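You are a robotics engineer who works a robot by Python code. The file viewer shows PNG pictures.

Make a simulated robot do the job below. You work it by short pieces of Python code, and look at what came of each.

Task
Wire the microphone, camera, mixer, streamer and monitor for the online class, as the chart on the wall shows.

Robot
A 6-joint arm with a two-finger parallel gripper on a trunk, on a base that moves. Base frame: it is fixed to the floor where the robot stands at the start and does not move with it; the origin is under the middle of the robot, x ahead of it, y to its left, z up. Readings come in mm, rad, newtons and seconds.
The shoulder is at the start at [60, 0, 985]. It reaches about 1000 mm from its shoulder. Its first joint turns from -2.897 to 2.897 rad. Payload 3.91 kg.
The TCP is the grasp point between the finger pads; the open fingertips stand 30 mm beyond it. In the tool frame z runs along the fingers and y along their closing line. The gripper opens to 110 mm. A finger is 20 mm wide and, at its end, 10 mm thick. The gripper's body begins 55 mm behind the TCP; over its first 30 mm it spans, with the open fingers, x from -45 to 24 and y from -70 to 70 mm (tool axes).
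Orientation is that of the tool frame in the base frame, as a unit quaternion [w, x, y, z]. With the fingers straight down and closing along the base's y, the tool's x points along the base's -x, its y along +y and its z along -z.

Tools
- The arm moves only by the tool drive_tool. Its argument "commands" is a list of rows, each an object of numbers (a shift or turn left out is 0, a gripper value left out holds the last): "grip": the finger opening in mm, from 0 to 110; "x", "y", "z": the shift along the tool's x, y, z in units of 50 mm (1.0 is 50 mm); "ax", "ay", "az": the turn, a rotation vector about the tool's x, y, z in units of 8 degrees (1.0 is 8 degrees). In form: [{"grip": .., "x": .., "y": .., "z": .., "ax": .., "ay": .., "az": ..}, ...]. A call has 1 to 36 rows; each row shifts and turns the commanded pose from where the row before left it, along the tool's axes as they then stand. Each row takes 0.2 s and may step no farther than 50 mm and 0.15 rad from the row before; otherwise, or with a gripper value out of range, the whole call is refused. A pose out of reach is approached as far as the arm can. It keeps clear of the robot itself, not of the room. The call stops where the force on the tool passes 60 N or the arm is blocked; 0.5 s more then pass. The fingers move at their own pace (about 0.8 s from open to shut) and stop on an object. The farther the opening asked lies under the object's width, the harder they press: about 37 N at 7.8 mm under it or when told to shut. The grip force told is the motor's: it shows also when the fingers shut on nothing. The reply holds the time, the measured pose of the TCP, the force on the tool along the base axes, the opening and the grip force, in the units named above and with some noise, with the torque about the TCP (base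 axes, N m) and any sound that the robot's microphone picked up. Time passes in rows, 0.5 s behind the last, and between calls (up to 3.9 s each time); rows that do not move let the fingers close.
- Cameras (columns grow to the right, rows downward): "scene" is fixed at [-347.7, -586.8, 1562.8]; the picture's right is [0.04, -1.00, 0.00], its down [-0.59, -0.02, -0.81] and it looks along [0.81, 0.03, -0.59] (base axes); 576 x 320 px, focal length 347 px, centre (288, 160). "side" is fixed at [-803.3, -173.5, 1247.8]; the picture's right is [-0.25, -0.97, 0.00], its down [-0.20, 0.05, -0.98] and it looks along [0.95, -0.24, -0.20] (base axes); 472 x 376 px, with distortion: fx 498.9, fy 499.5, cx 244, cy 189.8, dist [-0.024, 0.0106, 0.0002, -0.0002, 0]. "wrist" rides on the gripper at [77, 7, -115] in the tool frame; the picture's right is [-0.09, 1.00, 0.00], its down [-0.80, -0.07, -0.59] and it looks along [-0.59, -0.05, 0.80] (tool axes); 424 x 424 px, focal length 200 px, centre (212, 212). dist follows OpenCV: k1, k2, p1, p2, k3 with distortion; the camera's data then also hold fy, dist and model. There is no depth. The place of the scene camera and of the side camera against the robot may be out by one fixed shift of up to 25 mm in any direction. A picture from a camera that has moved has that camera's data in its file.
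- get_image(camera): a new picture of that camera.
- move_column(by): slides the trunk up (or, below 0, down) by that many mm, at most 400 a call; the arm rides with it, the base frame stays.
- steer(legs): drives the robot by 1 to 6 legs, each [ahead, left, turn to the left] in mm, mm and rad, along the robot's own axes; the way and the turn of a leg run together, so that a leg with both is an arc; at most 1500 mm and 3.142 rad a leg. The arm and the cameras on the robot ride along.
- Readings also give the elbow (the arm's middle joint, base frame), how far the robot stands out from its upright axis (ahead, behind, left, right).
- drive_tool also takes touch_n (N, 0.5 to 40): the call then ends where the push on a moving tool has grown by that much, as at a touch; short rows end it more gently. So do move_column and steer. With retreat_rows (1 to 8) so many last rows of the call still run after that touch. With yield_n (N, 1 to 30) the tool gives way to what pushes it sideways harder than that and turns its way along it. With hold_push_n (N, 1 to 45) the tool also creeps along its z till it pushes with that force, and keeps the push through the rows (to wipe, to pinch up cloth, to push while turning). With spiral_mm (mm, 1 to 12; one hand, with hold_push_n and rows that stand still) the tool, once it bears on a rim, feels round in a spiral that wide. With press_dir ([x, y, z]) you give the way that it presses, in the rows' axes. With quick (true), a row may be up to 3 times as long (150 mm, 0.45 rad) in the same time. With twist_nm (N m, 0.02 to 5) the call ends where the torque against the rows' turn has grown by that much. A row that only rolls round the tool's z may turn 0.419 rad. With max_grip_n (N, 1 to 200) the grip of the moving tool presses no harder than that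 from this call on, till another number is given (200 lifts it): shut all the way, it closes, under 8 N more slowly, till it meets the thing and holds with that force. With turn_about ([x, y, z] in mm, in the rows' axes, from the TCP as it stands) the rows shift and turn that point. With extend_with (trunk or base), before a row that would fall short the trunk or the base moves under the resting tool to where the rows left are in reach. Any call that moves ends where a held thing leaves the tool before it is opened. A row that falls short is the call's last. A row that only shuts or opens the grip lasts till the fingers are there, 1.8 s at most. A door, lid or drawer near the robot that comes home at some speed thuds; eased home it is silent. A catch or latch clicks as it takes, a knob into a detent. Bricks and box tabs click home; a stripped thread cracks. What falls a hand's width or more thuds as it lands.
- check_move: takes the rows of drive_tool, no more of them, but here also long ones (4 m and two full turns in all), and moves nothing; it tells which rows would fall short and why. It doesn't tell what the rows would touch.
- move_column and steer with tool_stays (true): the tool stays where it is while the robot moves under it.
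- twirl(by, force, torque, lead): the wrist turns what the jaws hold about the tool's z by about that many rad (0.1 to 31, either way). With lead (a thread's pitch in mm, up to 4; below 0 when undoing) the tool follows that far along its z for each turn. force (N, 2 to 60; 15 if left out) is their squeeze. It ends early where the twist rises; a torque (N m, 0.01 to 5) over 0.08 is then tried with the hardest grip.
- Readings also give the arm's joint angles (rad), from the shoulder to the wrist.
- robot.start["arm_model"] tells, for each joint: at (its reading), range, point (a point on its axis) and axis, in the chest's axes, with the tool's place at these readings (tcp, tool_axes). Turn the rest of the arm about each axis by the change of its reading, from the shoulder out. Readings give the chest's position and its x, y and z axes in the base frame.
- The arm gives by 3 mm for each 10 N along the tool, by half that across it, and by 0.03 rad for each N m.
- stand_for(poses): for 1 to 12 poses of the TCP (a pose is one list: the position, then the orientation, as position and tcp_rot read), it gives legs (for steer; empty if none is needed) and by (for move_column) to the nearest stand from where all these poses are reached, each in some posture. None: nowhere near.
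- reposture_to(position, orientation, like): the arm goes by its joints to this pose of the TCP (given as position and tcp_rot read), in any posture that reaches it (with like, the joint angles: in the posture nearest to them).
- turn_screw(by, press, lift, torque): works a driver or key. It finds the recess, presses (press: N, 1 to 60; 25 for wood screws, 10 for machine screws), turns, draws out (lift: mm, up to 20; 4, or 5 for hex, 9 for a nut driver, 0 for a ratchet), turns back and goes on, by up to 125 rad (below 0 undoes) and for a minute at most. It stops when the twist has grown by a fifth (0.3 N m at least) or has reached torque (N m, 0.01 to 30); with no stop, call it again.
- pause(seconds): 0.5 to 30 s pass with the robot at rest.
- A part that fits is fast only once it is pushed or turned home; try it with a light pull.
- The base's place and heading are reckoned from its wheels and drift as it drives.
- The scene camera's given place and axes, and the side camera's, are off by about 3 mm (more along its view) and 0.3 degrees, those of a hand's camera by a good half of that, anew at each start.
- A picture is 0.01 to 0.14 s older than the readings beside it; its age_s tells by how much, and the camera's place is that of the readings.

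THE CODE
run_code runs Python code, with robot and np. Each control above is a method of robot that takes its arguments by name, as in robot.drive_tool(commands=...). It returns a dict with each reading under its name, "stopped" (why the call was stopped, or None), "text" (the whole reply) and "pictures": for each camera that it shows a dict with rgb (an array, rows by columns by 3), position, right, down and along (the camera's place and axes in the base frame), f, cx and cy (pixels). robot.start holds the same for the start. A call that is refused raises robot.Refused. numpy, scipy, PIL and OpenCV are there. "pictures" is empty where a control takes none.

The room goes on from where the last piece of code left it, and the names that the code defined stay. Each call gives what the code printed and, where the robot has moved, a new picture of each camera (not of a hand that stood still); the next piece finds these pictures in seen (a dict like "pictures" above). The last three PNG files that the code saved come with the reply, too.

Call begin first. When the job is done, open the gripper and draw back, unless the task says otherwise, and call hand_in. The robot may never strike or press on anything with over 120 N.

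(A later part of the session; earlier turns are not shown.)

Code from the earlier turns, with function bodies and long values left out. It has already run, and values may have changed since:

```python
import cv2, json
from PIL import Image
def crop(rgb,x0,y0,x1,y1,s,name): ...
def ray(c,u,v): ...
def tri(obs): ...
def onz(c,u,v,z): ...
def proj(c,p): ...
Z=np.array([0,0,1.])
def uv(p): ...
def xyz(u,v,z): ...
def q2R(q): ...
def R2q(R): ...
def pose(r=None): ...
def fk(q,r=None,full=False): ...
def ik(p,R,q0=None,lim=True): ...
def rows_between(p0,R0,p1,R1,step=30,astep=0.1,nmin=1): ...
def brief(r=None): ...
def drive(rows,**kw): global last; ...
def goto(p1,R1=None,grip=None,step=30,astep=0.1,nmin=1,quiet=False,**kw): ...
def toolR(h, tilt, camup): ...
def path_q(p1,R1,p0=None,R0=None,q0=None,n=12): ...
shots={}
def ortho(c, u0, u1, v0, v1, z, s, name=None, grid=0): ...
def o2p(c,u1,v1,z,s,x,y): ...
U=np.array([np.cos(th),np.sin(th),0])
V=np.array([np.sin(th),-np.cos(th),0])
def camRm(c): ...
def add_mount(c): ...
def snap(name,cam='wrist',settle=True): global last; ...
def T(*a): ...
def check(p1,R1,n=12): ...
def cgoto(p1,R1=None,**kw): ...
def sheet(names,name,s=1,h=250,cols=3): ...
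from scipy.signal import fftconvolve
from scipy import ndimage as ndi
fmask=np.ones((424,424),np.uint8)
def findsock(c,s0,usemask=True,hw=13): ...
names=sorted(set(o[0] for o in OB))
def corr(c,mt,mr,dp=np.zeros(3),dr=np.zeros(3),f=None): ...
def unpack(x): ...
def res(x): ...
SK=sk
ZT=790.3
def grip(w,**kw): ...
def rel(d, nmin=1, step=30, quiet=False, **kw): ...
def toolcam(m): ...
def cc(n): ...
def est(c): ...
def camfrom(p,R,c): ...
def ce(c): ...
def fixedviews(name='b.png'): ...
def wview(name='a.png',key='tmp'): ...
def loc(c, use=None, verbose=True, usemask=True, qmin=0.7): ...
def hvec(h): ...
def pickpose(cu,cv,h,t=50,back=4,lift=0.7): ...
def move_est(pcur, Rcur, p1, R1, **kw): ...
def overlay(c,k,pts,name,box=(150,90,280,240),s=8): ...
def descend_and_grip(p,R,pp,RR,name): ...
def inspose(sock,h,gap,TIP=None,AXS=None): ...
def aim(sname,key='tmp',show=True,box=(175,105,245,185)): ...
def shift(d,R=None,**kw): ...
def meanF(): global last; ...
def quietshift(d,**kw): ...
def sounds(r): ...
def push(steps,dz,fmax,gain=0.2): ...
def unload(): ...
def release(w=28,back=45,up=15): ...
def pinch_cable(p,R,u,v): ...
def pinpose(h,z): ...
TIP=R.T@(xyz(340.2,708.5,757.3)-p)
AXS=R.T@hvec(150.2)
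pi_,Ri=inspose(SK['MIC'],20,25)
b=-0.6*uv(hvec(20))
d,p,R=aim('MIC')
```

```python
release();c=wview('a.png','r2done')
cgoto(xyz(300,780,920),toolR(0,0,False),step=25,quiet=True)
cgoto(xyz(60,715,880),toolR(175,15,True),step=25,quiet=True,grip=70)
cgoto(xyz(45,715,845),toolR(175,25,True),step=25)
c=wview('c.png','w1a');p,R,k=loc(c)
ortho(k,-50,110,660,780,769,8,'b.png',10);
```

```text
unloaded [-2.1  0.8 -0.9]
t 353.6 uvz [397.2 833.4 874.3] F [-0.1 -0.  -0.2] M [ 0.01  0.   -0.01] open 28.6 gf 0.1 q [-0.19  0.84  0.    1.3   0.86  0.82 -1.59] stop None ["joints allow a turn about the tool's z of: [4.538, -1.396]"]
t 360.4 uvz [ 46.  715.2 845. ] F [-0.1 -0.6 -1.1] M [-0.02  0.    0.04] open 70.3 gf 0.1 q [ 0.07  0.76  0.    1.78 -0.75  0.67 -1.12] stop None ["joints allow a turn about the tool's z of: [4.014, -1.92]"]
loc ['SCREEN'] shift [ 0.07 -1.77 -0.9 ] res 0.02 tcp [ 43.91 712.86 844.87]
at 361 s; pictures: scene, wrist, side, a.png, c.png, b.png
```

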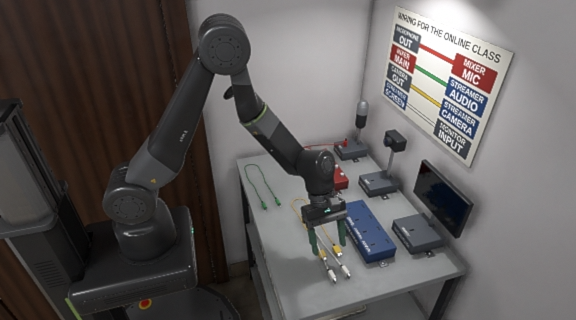

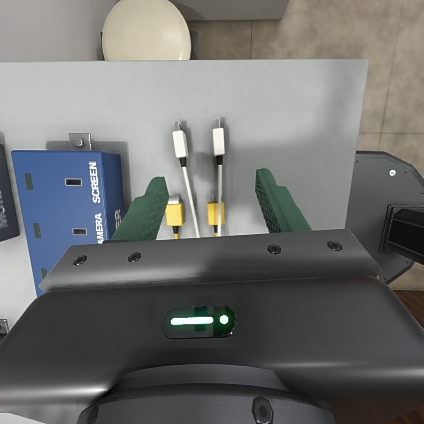

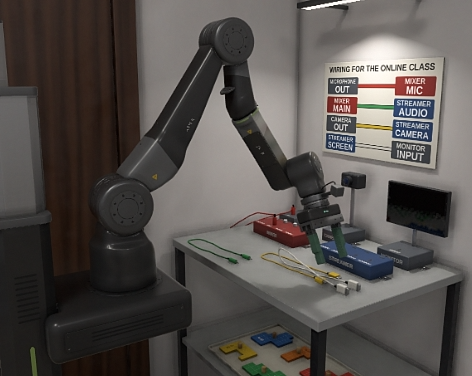

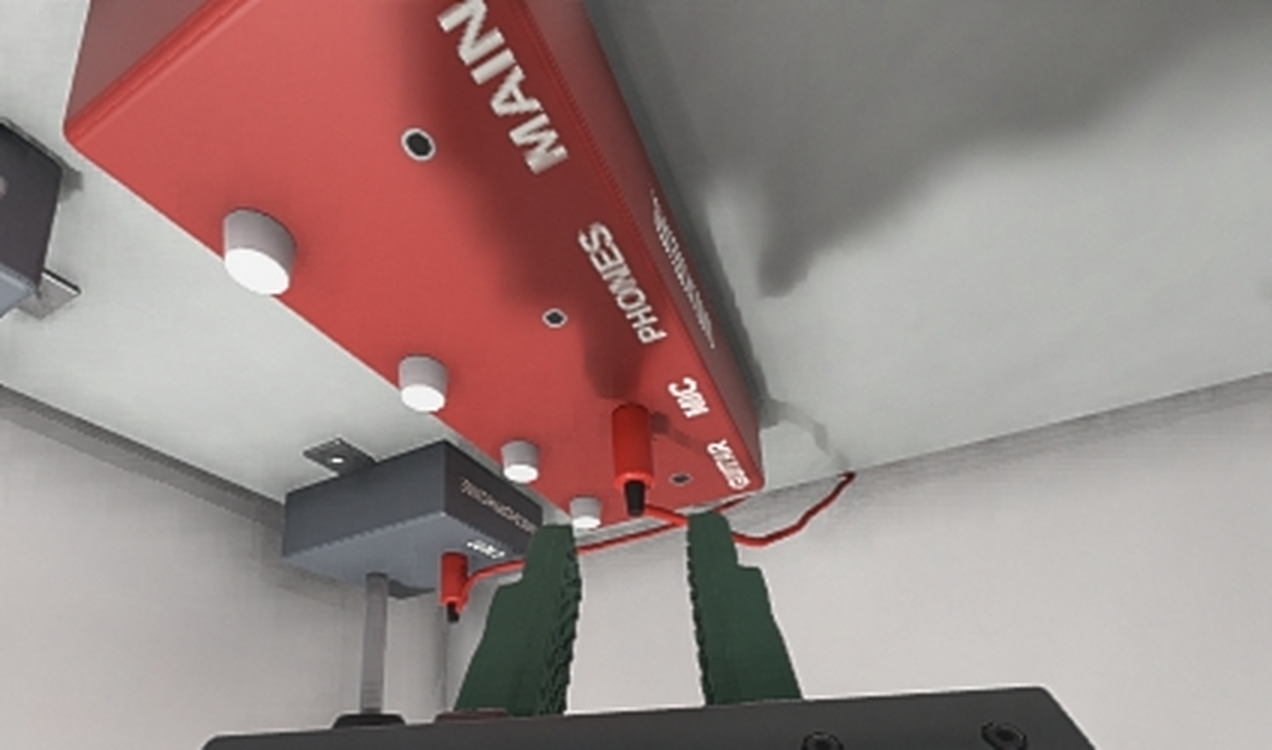

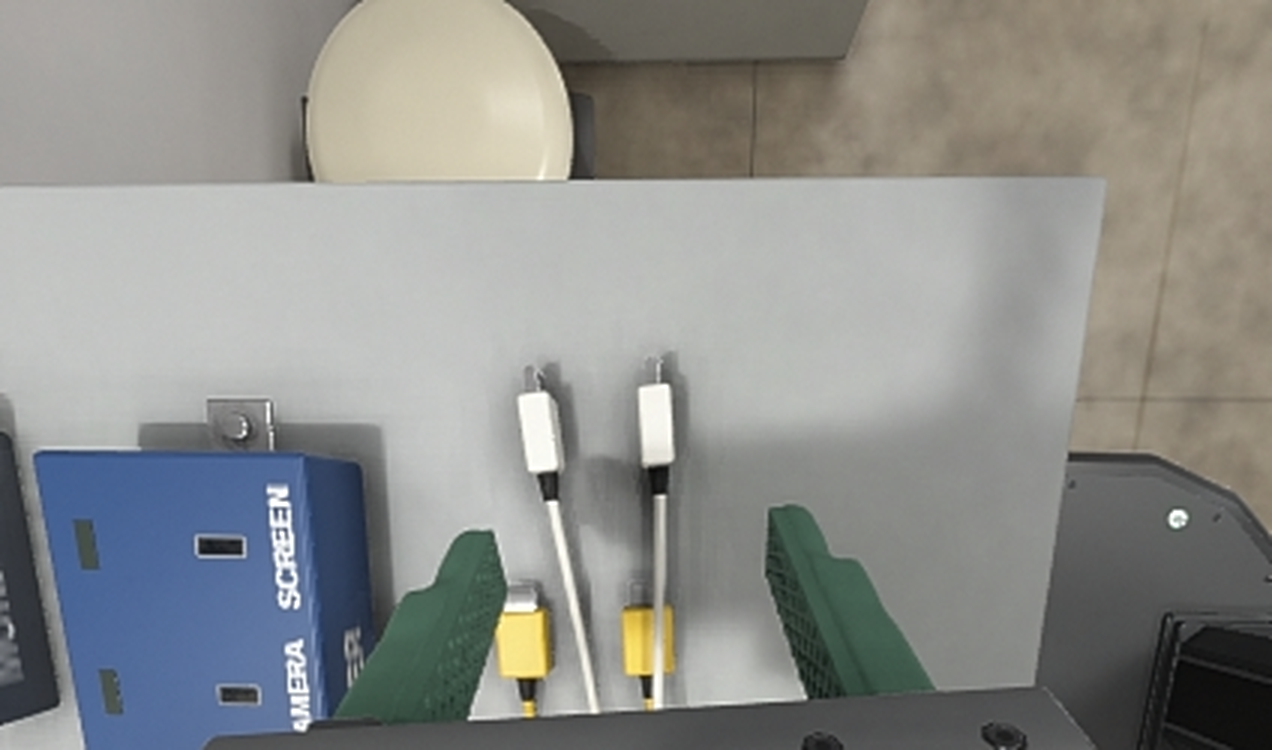

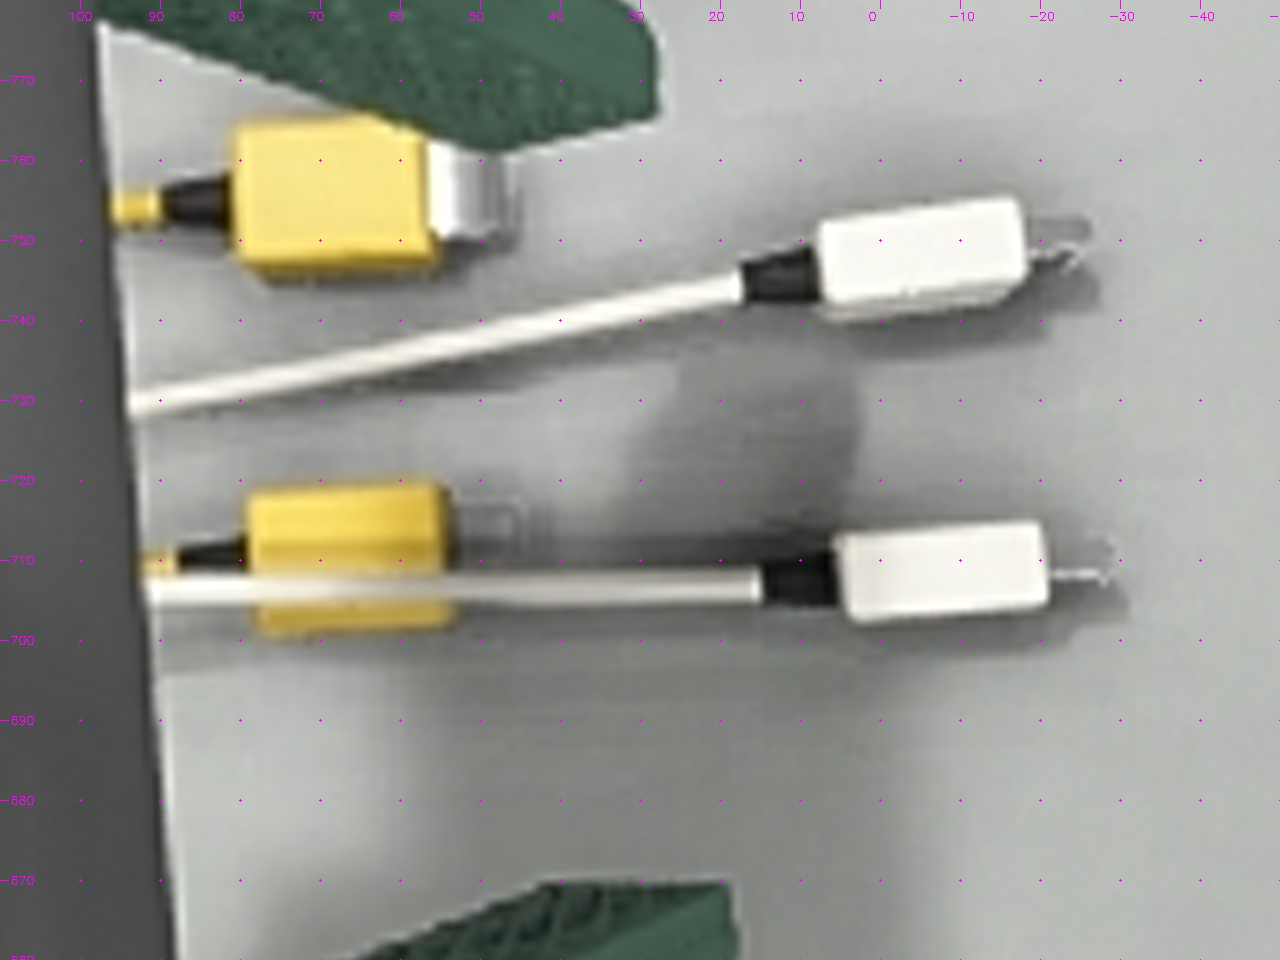

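```python
pp,RR=pickpose(-8,708.4,176.5,t=47,back=4.5);print(check(pp+28*Z,RR))
move_est(p,R,pp+28*Z,RR,grip=24,step=10)
c=wview('a.png','w1b');p,R,k=loc(c)
ortho(k,-50,50,680,760,769.3,12,'b.png',10);
```

```text
(np.True_, 0.07, array([ 0.1 ,  0.93,  0.  ,  1.87, -1.42,  0.82, -0.46]), 'maxu', np.float64(196.0), 'maxv', np.float64(709.0), 'minz', np.float64(899.0))
t 362.5 uvz [ 13.2 708.8 807. ] F [ 0.1 -0.3  0.3] M [-0.01 -0.03  0.  ] open 23.9 gf 0.1 q [ 0.09  0.93  0.    1.87 -1.41  0.82 -0.46] stop None ["joints allow a turn about the tool's z of: [3.316, -2.443]"]
loc [] shift [0. 0. 0.] res None tcp [ 13.23 708.27 806.7 ]
at 363 s; pictures: scene, wrist, side, a.png, b.png
```

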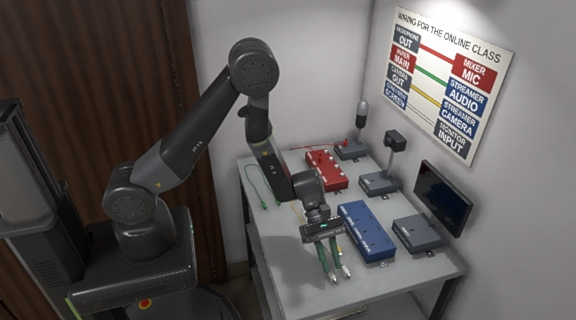

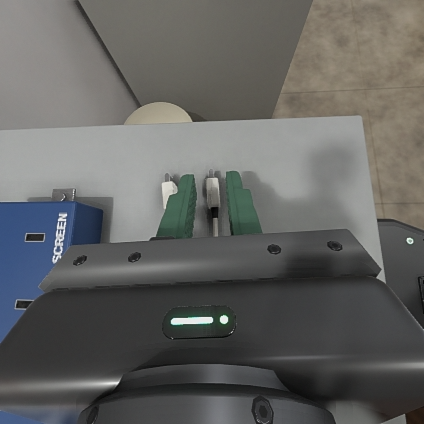

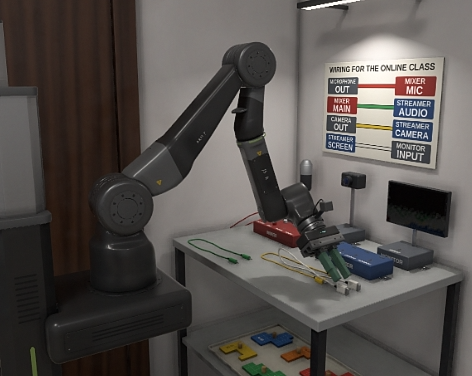

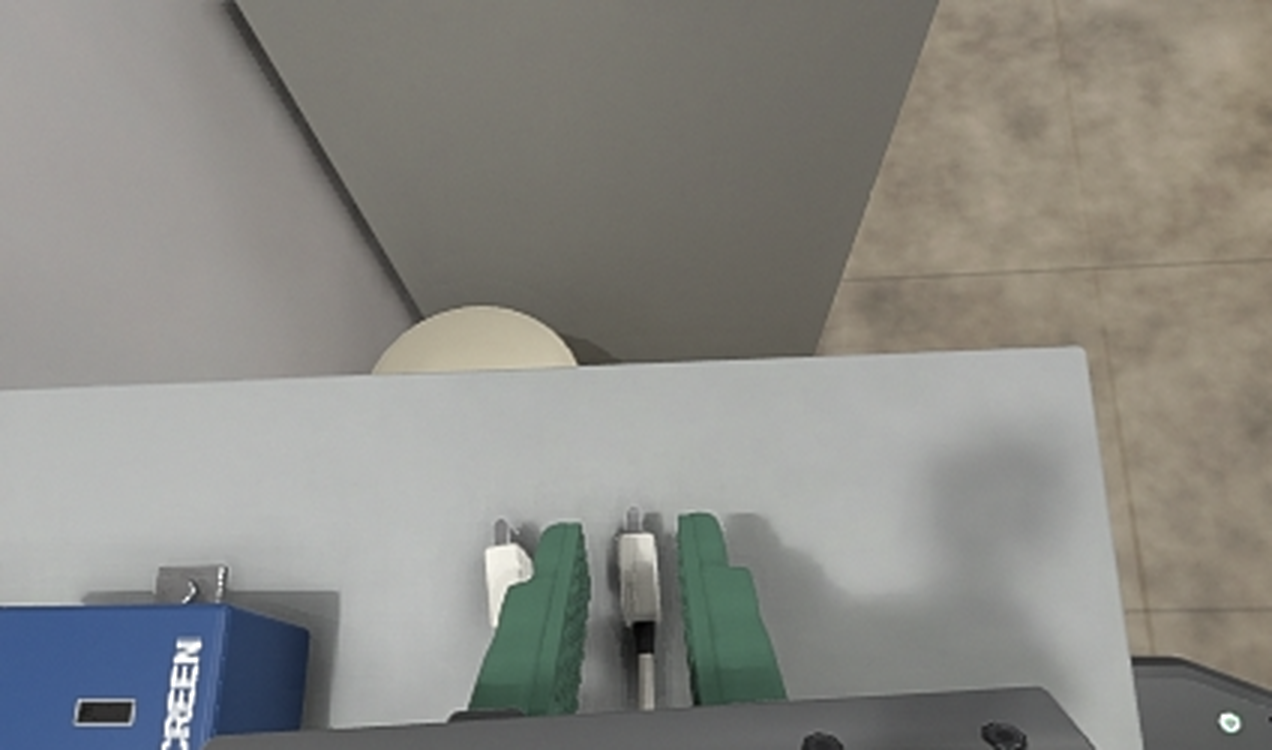

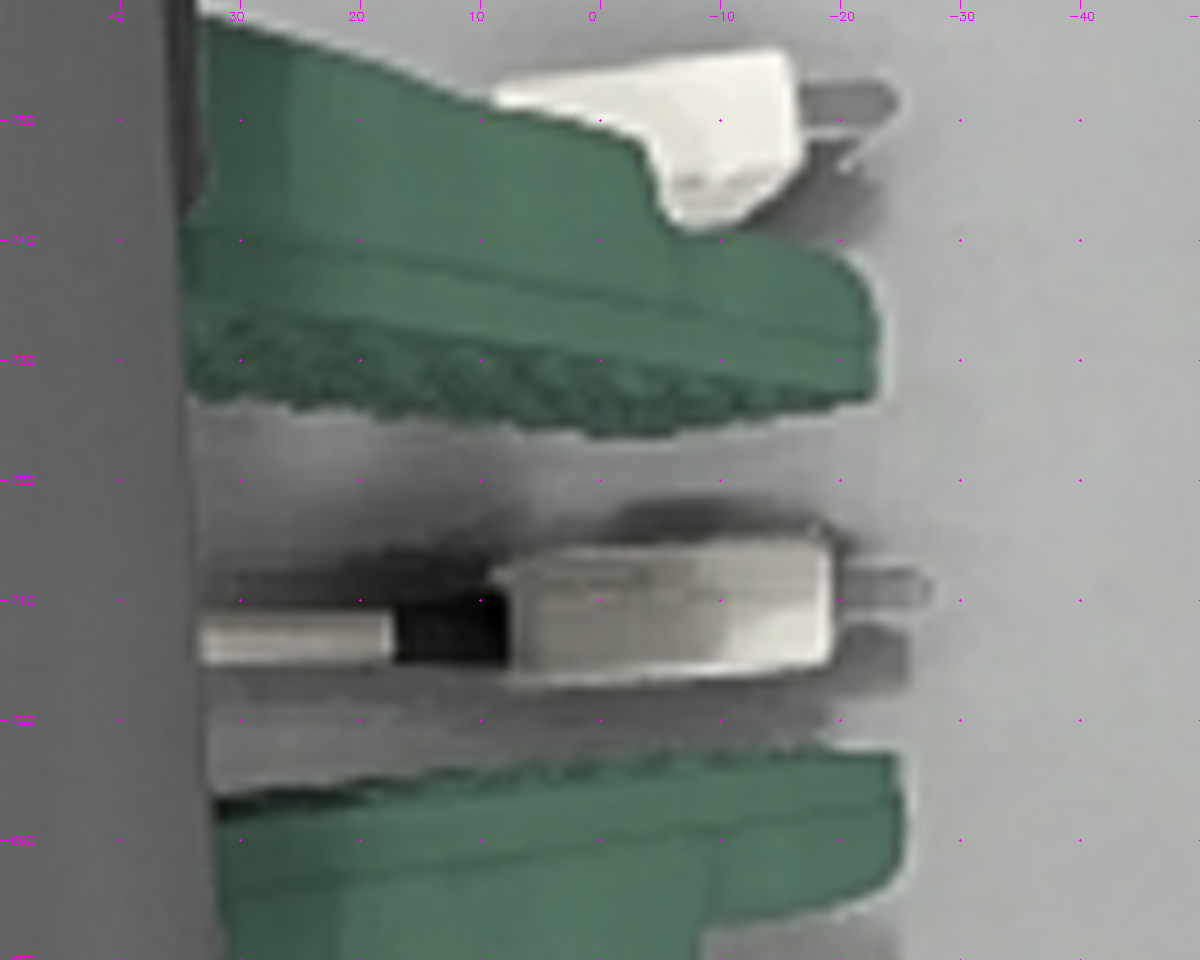

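```python
pp,RR=pickpose(-6.2,709.2,176.5,t=47,back=4.5)
c,p,R,k=descend_and_grip(p,R,pp,RR,'w1')
a=ortho(k,-50,50,690,730,769.5,12,None,10);b=ortho(k,-50,50,690,730,766.9,12,None,10)
Image.fromarray(np.vstack([a,b])).save('b.png');crop(c['rgb'],170,130,250,230,10,'a.png')
```

```text
t 363.9 uvz [ 14.5 708.2 782.9] F [-0.1 -0.  -0.6] M [ 0.02  0.02 -0.02] open 23.9 gf 0.1 q [ 0.1   0.99  0.    1.87 -1.47  0.81 -0.39] stop None ["joints allow a turn about the tool's z of: [3.316, -2.618]"]
t 366.9 uvz [ 13.8 709.5 778.4] F [-0.2  1.5  2.9] M [-0.04 -0.05 -0.01] open 23.9 gf 0.1 q [ 0.1   1.    0.    1.86 -1.48  0.82 -0.38] stop stopped in row 13: the force on the tool changed by as much as was asked; the commanded pose now lies on the row's line, as far along as the tool got ["joints allow a turn about the tool's z of: [3.316, -2.618]", "stopped in row 13: the force on the tool changed by as much as was asked; the commanded pose now lies on the row's line, as far along as the tool got"]
loc [] shift [0. 0. 0.] res None tcp [ 13.29 708.46 778.06]
loc [] shift [0. 0. 0.] res None tcp [ 13.26 708.21 778.41]
t 369.0 uvz [ 13.9 708.8 778. ] F [0.6 0.3 0.6] M [ 0.03 -0.   -0.01] open 9.8 gf 37.1 q [ 0.1   1.    0.    1.86 -1.47  0.82 -0.38] stop None ['mean force: [-0.02, 0.06, 0.08]', "joints allow a turn about the tool's z of: [3.316, -2.618]"]
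loc [] shift [0. 0. 0.] res None tcp [ 13.3  707.89 778.2 ]
at 370 s; pictures: scene, wrist, side, b.png, a.png
```

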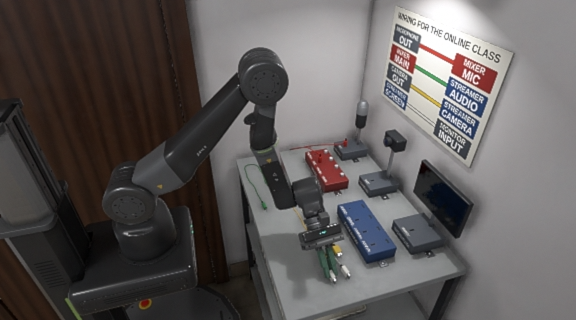

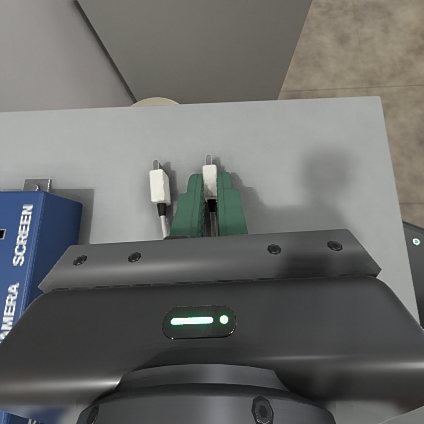

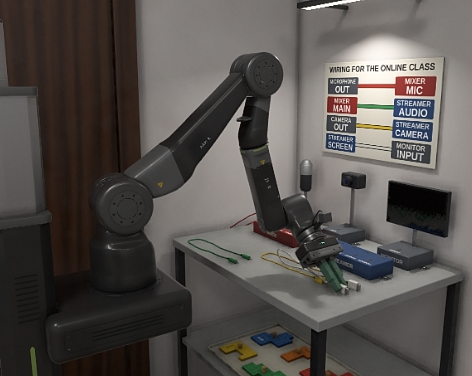

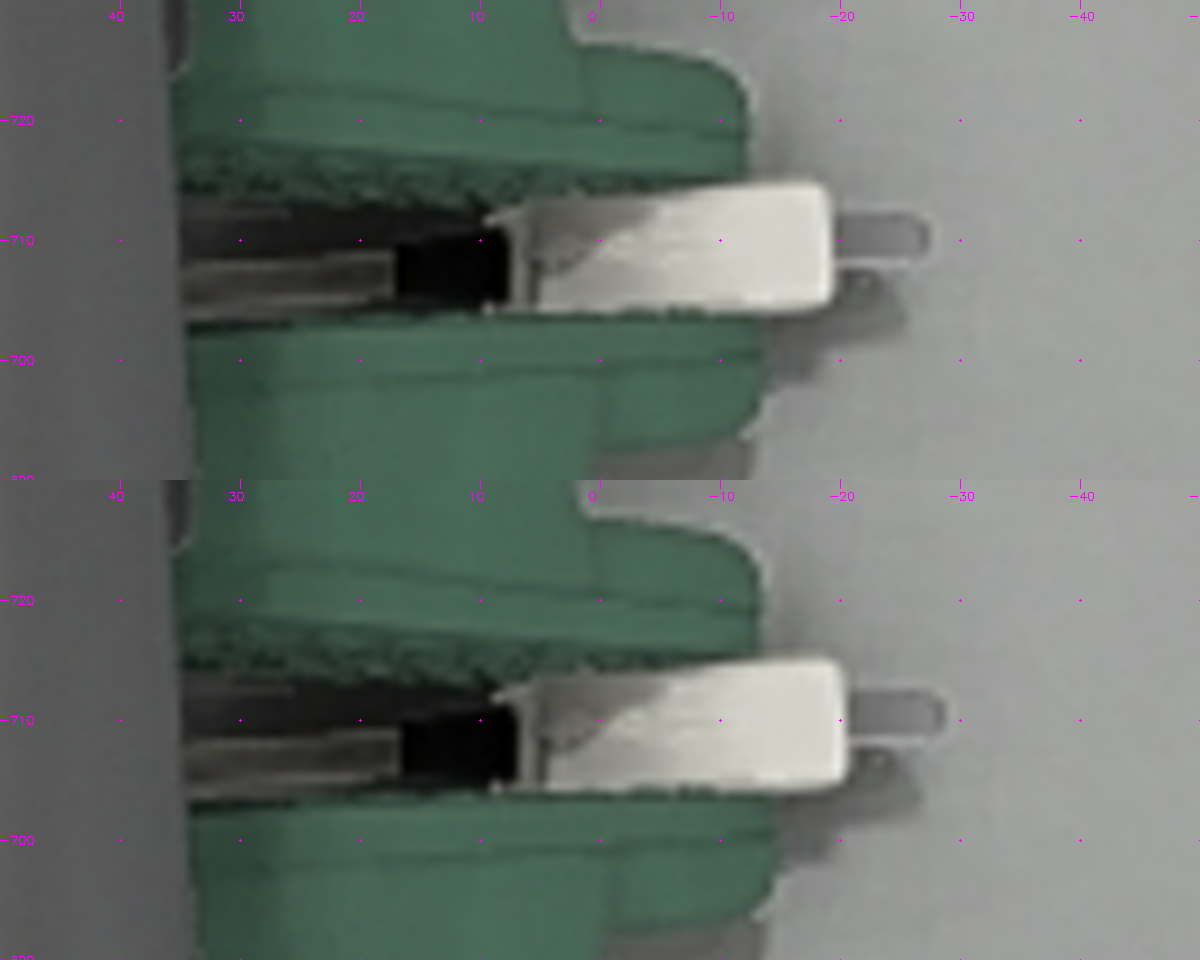

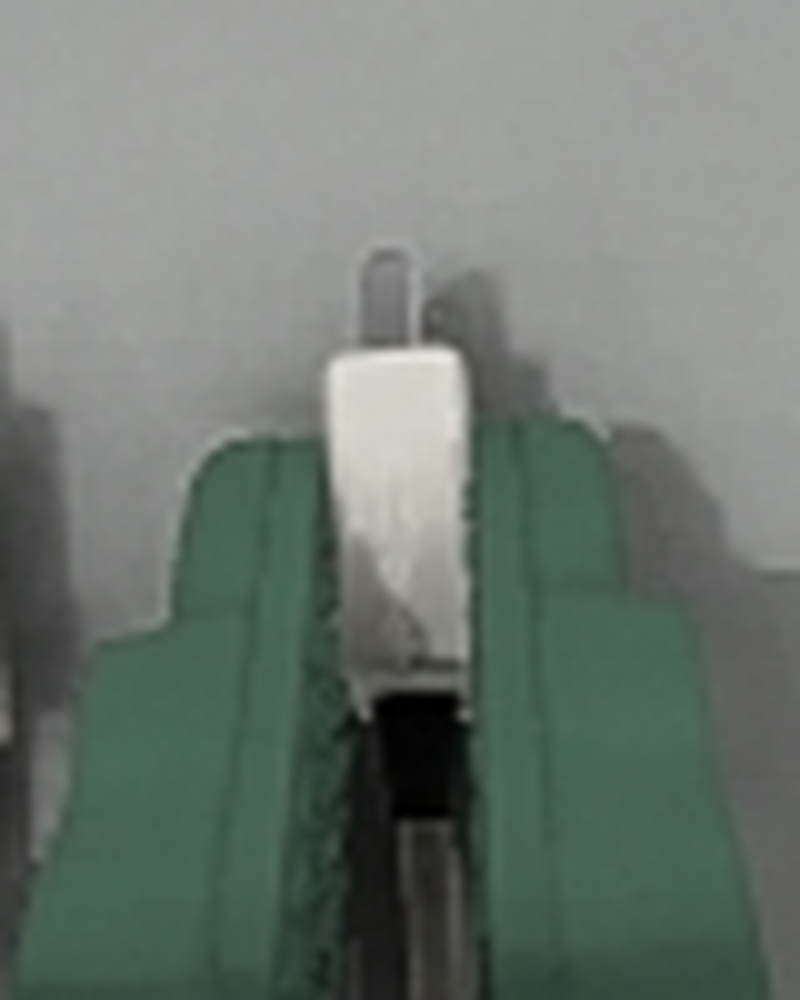

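```python
TIP=R.T@(xyz(-28.9,710.4,759.6)-p);AXS=R.T@hvec(176.5);print(TIP,AXS)
TIP[1]=-0.1;AXS[1]=0;AXS/=np.linalg.norm(AXS)
rel((0,0,70),step=10,quiet=True)
cgoto(xyz(20,760,900),toolR(176.5,0,True),step=15,quiet=True)
cgoto(xyz(10,840,915),toolR(90,0,False),step=15,quiet=True)
pi_,Ri=inspose(SK['INPUT'],90,25);print(uv(pi_),check(pi_+xyz(-10,-30,20),Ri))
cgoto(pi_+xyz(-10,-30,20),Ri,step=15,quiet=True)
cgoto(pi_,Ri,step=10)
wview();d,p,R=aim('INPUT',box=(175,115,245,195));fixedviews()
```

```text
[14.988  0.013 43.686] [ 0.678 -0.     0.735]
[ 48.674 964.373 857.58 ] (np.True_, 0.12, array([ 0.21,  0.9 ,  0.  ,  1.23,  0.5 ,  0.31, -0.65]), 'maxu', np.float64(153.0), 'maxv', np.float64(843.0), 'minz', np.float64(977.0))
t 380.6 uvz [ 49.5 963.9 855.2] F [-1.1  0.5 -0.4] M [-0.02 -0.01 -0.01] open 9.8 gf 36.9 q [ 0.18  0.98  0.    1.16  0.44  0.3  -0.56] stop None ["joints allow a turn about the tool's z of: [3.491, -2.443]"]
sock seen [0.58 1.58 0.  ] q 0.78 tip [ 48.1  981.77 813.15] d [  1.06   2.78 -22.85] axis [-0.    -0.001 -1.   ] yaxis [ 1.     0.003 -0.   ]
at 382 s; pictures: scene, wrist, side, a.png, c.png, b.png
```

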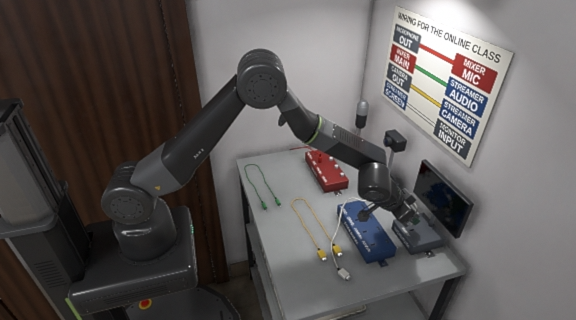

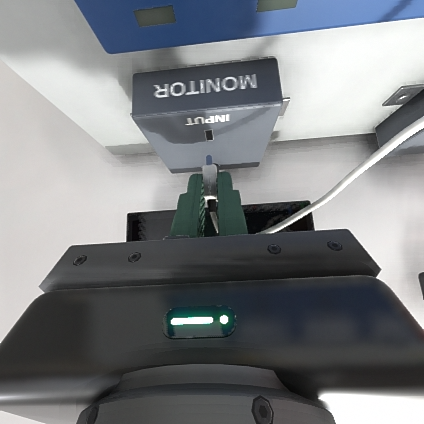

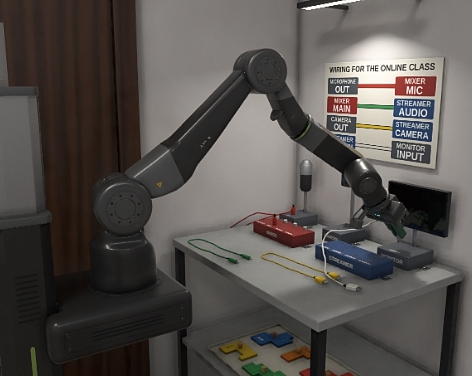

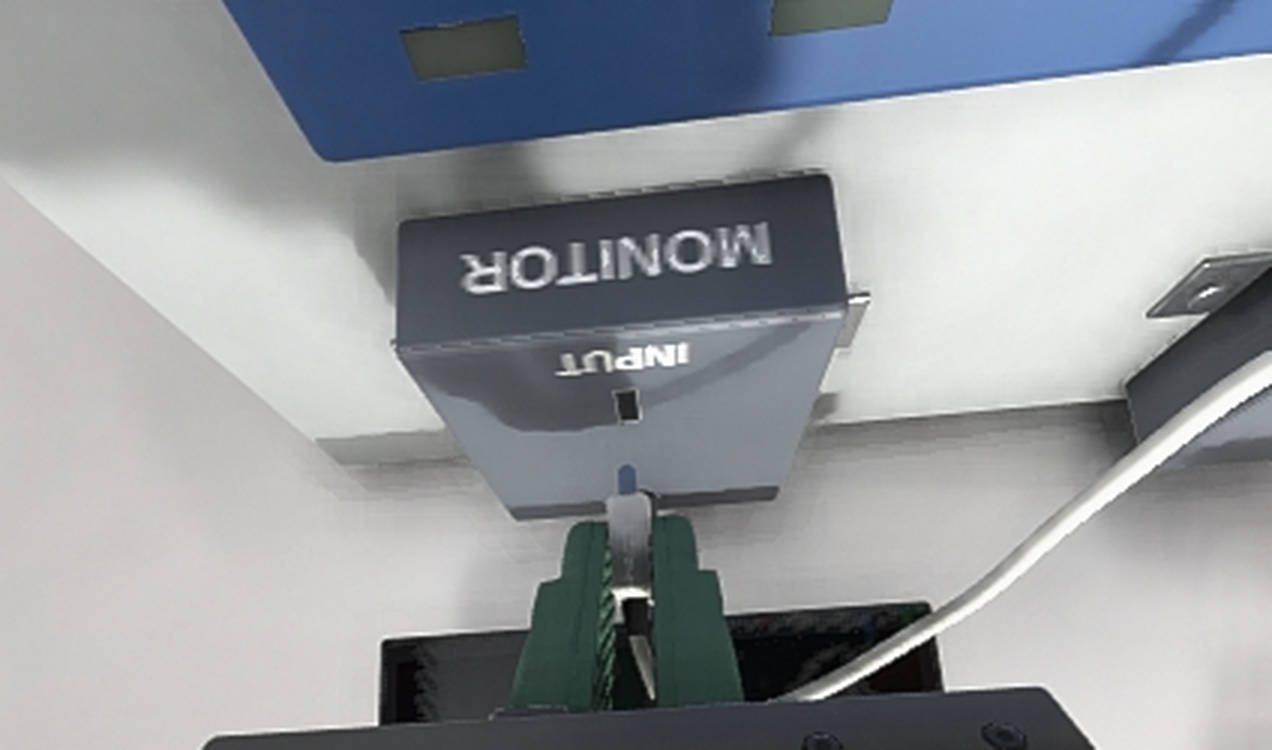

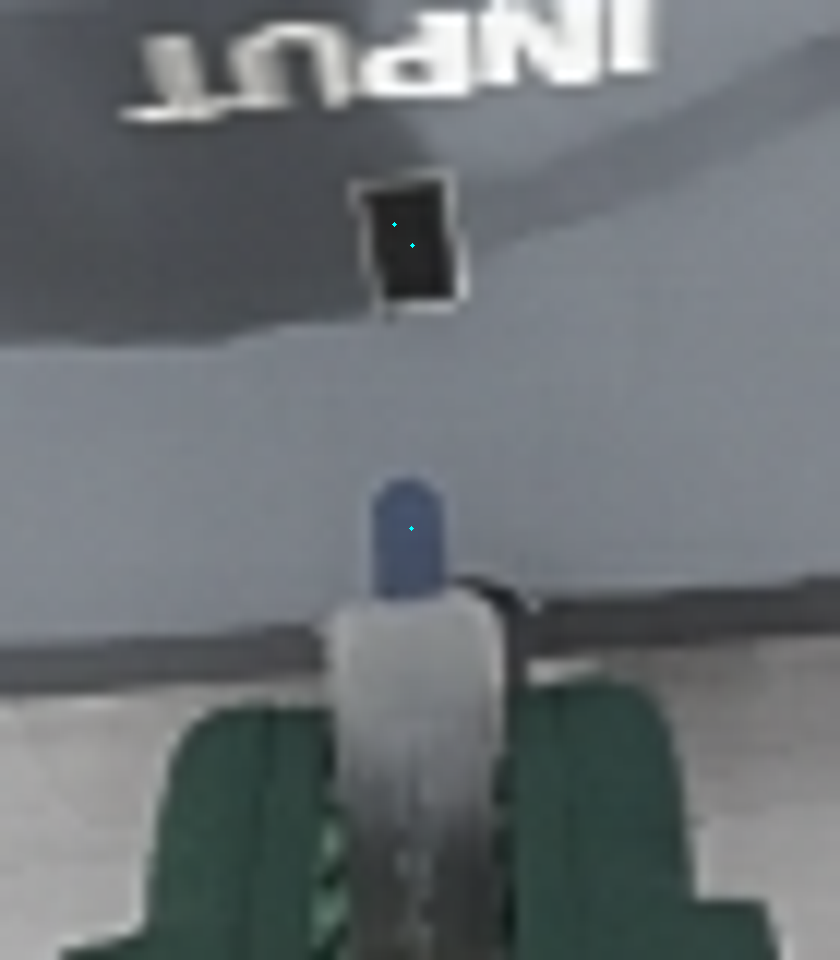

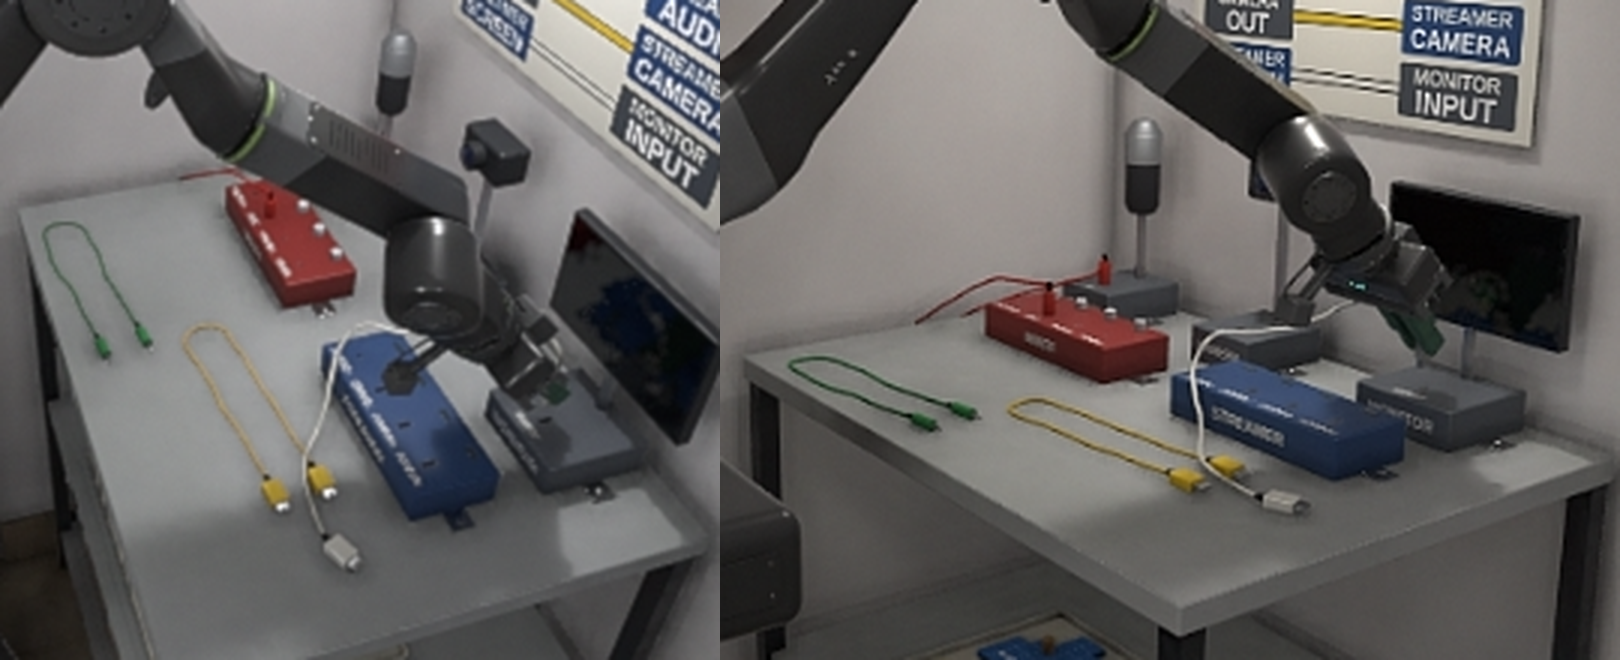

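```python
for i,u0 in enumerate([33.4,83.4,133.4,183.4]):
    ob=[]
    for n in names:
        kk=cc(n);f=findsock(kk,np.array([u0,894,ZT]))
        if f and f[1]>0.7 and np.linalg.norm(xyz(*f[0])-kk['position'])<260: ob.append((kk,*proj(kk,xyz(*f[0]))))
    pL,e=tri(ob);print(uv(pL),e);SK['L%d'%i]=uv(pL)
d,p,R=aim('INPUT',box=(175,115,245,195));loc(shots['tmp'])
shift([d[0],d[1],d[2]+9],R,step=6)
d,p,R=aim('INPUT',box=(175,115,245,195));loc(shots['tmp']);
```

```text
[ 33.436 893.465 789.812] [0.01, 0.11, 0.11]
[ 83.345 893.771 789.627] [0.13, 0.13]
[133.18  893.289 790.073] [0.4, 0.13, 0.39, 0.11, 0.04, 0.24]
[183.632 893.478 789.691] [0.14, 0.1, 0.08, 0.02]
sock seen [0.58 1.58 0.  ] q 0.79 tip [ 48.09 981.77 813.15] d [  1.06   2.79 -22.84] axis [-0.    -0.001 -1.   ] yaxis [ 1.     0.003 -0.   ]
loc ['INPUT'] shift [-0.63 -0.41 -0.76] res 0.01 tcp [ 47.64 962.79 854.68]
t 383.1 uvz [ 48.6 966.3 843. ] F [-0.2 -0.5  0. ] M [ 0.01 -0.02 -0.02] open 9.8 gf 37.6 q [ 0.18  1.    0.    1.14  0.48  0.29 -0.6 ] stop None ["joints allow a turn about the tool's z of: [3.665, -2.443]"]
sock seen [0.42 1.33 0.  ] q 0.8 tip [ 47.98 983.96 800.21] d [ 1.02  0.34 -9.9 ] axis [-0.    -0.003 -1.   ] yaxis [ 1.    -0.006 -0.   ]
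loc ['INPUT'] shift [-0.45 -0.3  -0.6 ] res 0.01 tcp [ 47.53 965.21 841.94]
at 384 s; pictures: scene, wrist, side, c.png
```

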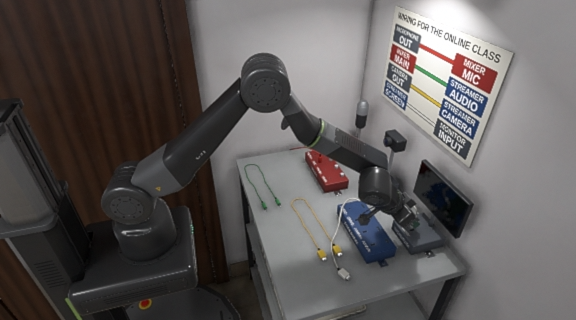

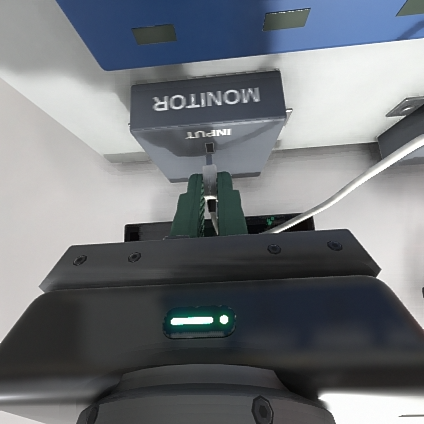

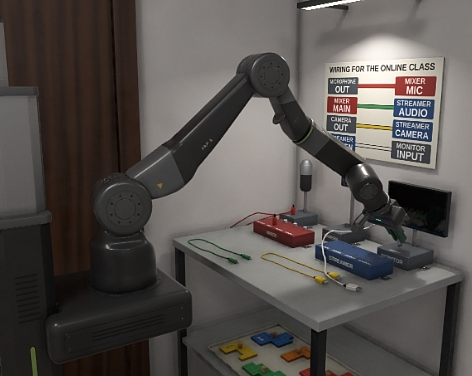

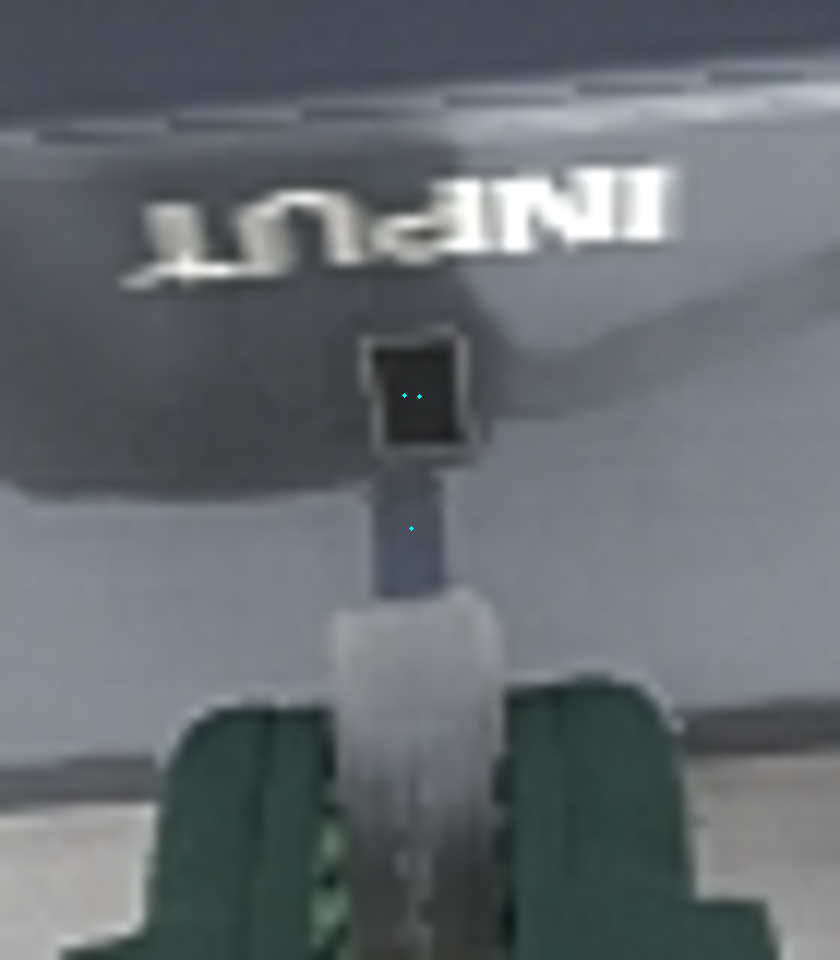

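```python
def findsock(c,s0,usemask=True,hw=13):
    S=6;led=abs(s0[1]-893.5)<2
    hu,hv=(12,8) if led else (hw-2,hw)
    px=proj(c,np.array([xyz(s0[0]+a,s0[1]+b,s0[2]) for a in((-9,9) if led else (-5,5)) for b in ((-5,5) if led else (-8,8))]))
    if (xyz(*s0)-c['position'])@c['along']<30 or px.min()<1 or px.max()>422: return None
    if usemask and not all(fmask[int(y),int(x)] for x,y in px): return None
    us=s0[0]+hu-(np.arange(2*hu*S)+0.5)/S;vs=s0[1]+hv-(np.arange(2*hv*S)+0.5)/S
    uu,vv=np.meshgrid(us,vs);q=proj(c,uu[...,None]*U+vv[...,None]*V+s0[2]*Z).astype(np.float32)-0.5
    im=cv2.remap(np.asarray(c['rgb']).astype(np.float32),q[...,0],q[...,1],cv2.INTER_CUBIC,borderMode=cv2.BORDER_REPLICATE)
    g=(im[...,2]-im[...,1])/(im.mean(2)+20) if led else im.mean(2)
    g=ndi.gaussian_filter(g.astype(float),2);gy,gx=np.gradient(g)
    w=np.outer(np.hanning(g.shape[0])**0.5,np.hanning(g.shape[1])**0.5);gx*=w;gy*=w
    a=-(fftconvolve(gx,gx)+fftconvolve(gy,gy));y,x=np.unravel_index(a.argmax(),a.shape)
    return np.array([s0[0]+hu-(x/2+0.5)/S,s0[1]+hv-(y/2+0.5)/S,s0[2]]),a.max()/((gx**2+gy**2).sum()),im
for i,u0 in enumerate([33.4,83.4,133.4,183.4]):
    ob=[]
    for n in names:
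        kk=cc(n);f=findsock(kk,np.array([u0,893.5,ZT]))
        if f and f[1]>0.8 and np.linalg.norm(xyz(*f[0])-kk['position'])<260: ob.append((kk,*proj(kk,xyz(*f[0]))))
    pL,e=tri(ob);print(uv(pL),e);SK['L%d'%i]=uv(pL)
def aim(sname,key='tmp',show=True,box=(175,115,245,195)):
    c=snap(key);p,R,k=loc(c,verbose=True)
    f=findsock(k,SK[sname],usemask=False,hw=12);tip=uv(p+R@TIP)
    d=(f[0] if f[1]>0.6 else SK[sname])-tip
    print('sock seen',(f[0]-SK[sname]).round(2),'q',round(f[1],2),'tip',tip.round(2),'d',d.round(2),'axis',uv(R@AXS).round(3),'yaxis',uv(R[:,1]).round(3))
    if show: overlay(c,k,[p+R@TIP,xyz(*f[0]),xyz(tip[0],tip[1],ZT)],'c.png',box,12)
    return d,p,R
d,p,R=aim('INPUT')
```

```text
[ 33.396 893.444 790.083] [0.01, 0.05, 0.21, 0.07, 0.03, 0.35]
[ 83.362 893.357 790.163] [0.04, 0.04, 0.09, 0.26, 0.05, 0.09, 0.03, 0.34]
[133.367 893.274 790.159] [0.19, 0.05, 0.18, 0.13, 0.17, 0.02, 0.1, 0.07, 0.44]
[183.429 893.242 790.137] [0.22, 0.18, 0.18, 0.05, 0.13, 0.08, 0.15]
loc ['INPUT', 'L0'] shift [-0.37 -0.39 -0.59] res 0.09 tcp [ 47.6  965.12 842.06]
sock seen [0.   0.08 0.  ] q 0.8 tip [ 47.59 983.58 799.72] d [ 0.98 -0.53 -9.42] axis [-0.    -0.003 -1.   ] yaxis [ 1.    -0.005 -0.   ]
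at 384 s; pictures: scene, wrist, side, c.png
```

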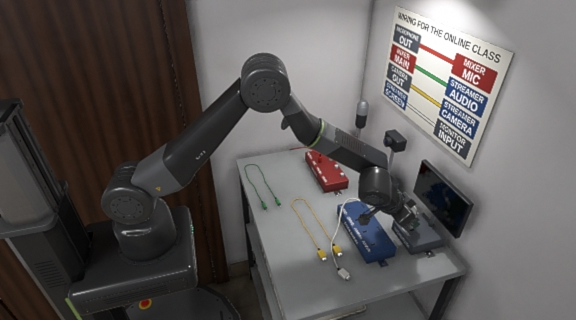

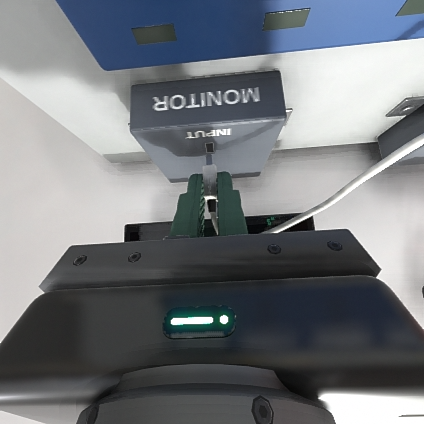

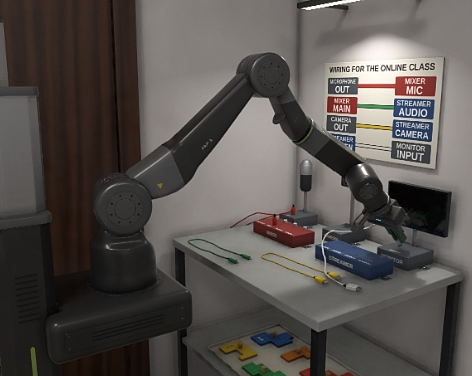

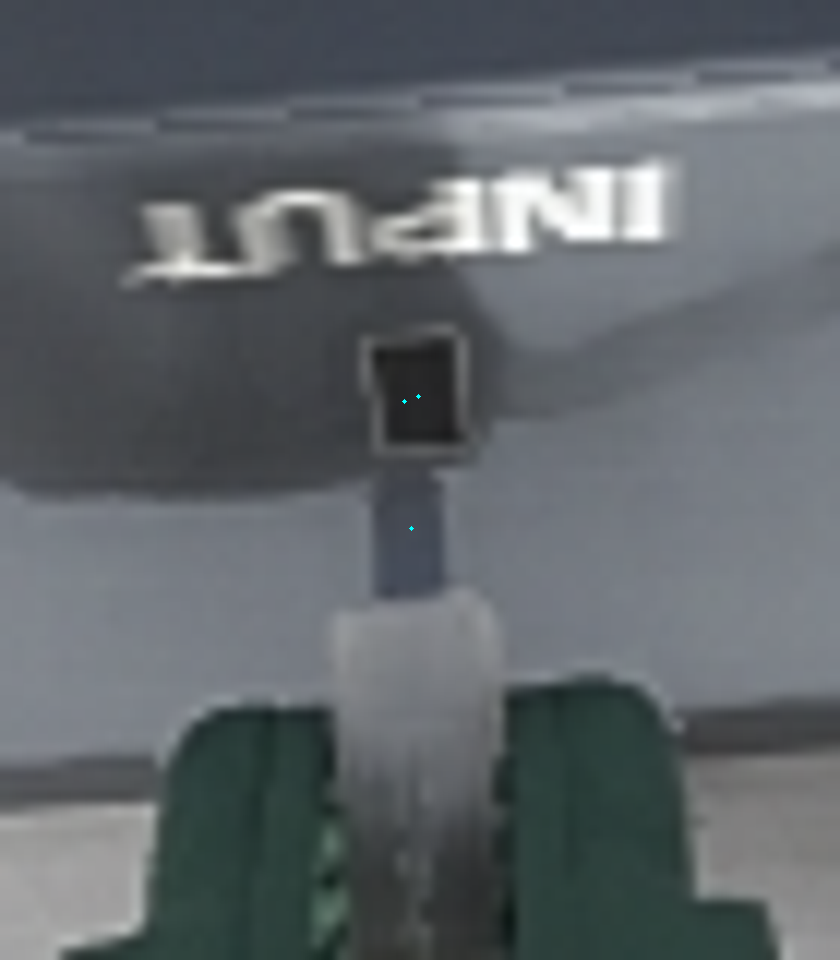

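```python
shift([d[0],d[1],d[2]+3],R,step=3)
d,p,R=aim('INPUT')
shift([np.clip(d[0],-.7,.7),np.clip(d[1],-.5,.5),0],R)
shift([0,0,d[2]-4],R,nmin=10,touch_n=6)
print(meanF());d,p,R=aim('INPUT')
```

```text
t 385.2 uvz [ 49.6 967.7 835.8] F [-0.5  0.3  0.1] M [ 0.02 -0.02 -0.01] open 9.8 gf 36.7 q [ 0.18  1.02  0.    1.14  0.49  0.28 -0.61] stop None ["joints allow a turn about the tool's z of: [3.665, -2.443]"]
loc ['L0', 'L1'] shift [ 0.06 -0.99 -0.64] res 0.0 tcp [ 49.53 965.68 835.17]
sock seen [ 0.   -3.25  0.  ] q 0.61 tip [ 49.52 984.14 792.83] d [-0.95 -4.42 -2.53] axis [-0.    -0.003 -1.   ] yaxis [ 1.    -0.005 -0.   ]
t 386.1 uvz [ 51.  964.9 836.1] F [ 0.5 -1.2  0.2] M [-0.03  0.    0.01] open 9.8 gf 36.8 q [ 0.18  1.01  0.    1.14  0.49  0.28 -0.62] stop None ["joints allow a turn about the tool's z of: [3.665, -2.443]"]
t 388.3 uvz [ 49.9 966.9 831. ] F [-2.5 -0.3  5. ] M [-0.07 -0.1  -0.07] open 9.8 gf 37.5 q [ 0.18  1.02  0.    1.14  0.5   0.27 -0.63] stop None ["joints allow a turn about the tool's z of: [3.665, -2.269]"]
[-2.644 -0.557  4.66 ]
loc ['L0', 'L1'] shift [ 0.15 -1.49 -0.24] res 0.05 tcp [ 48.78 964.59 830.26]
sock seen [-0.08  0.25  0.  ] q 0.4 tip [ 48.6  983.27 788.01] d [-0.03 -0.3   2.29] axis [-0.004  0.002 -1.   ] yaxis [ 1.    -0.005 -0.004]
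at 390 s; pictures: scene, wrist, side, c.png
```

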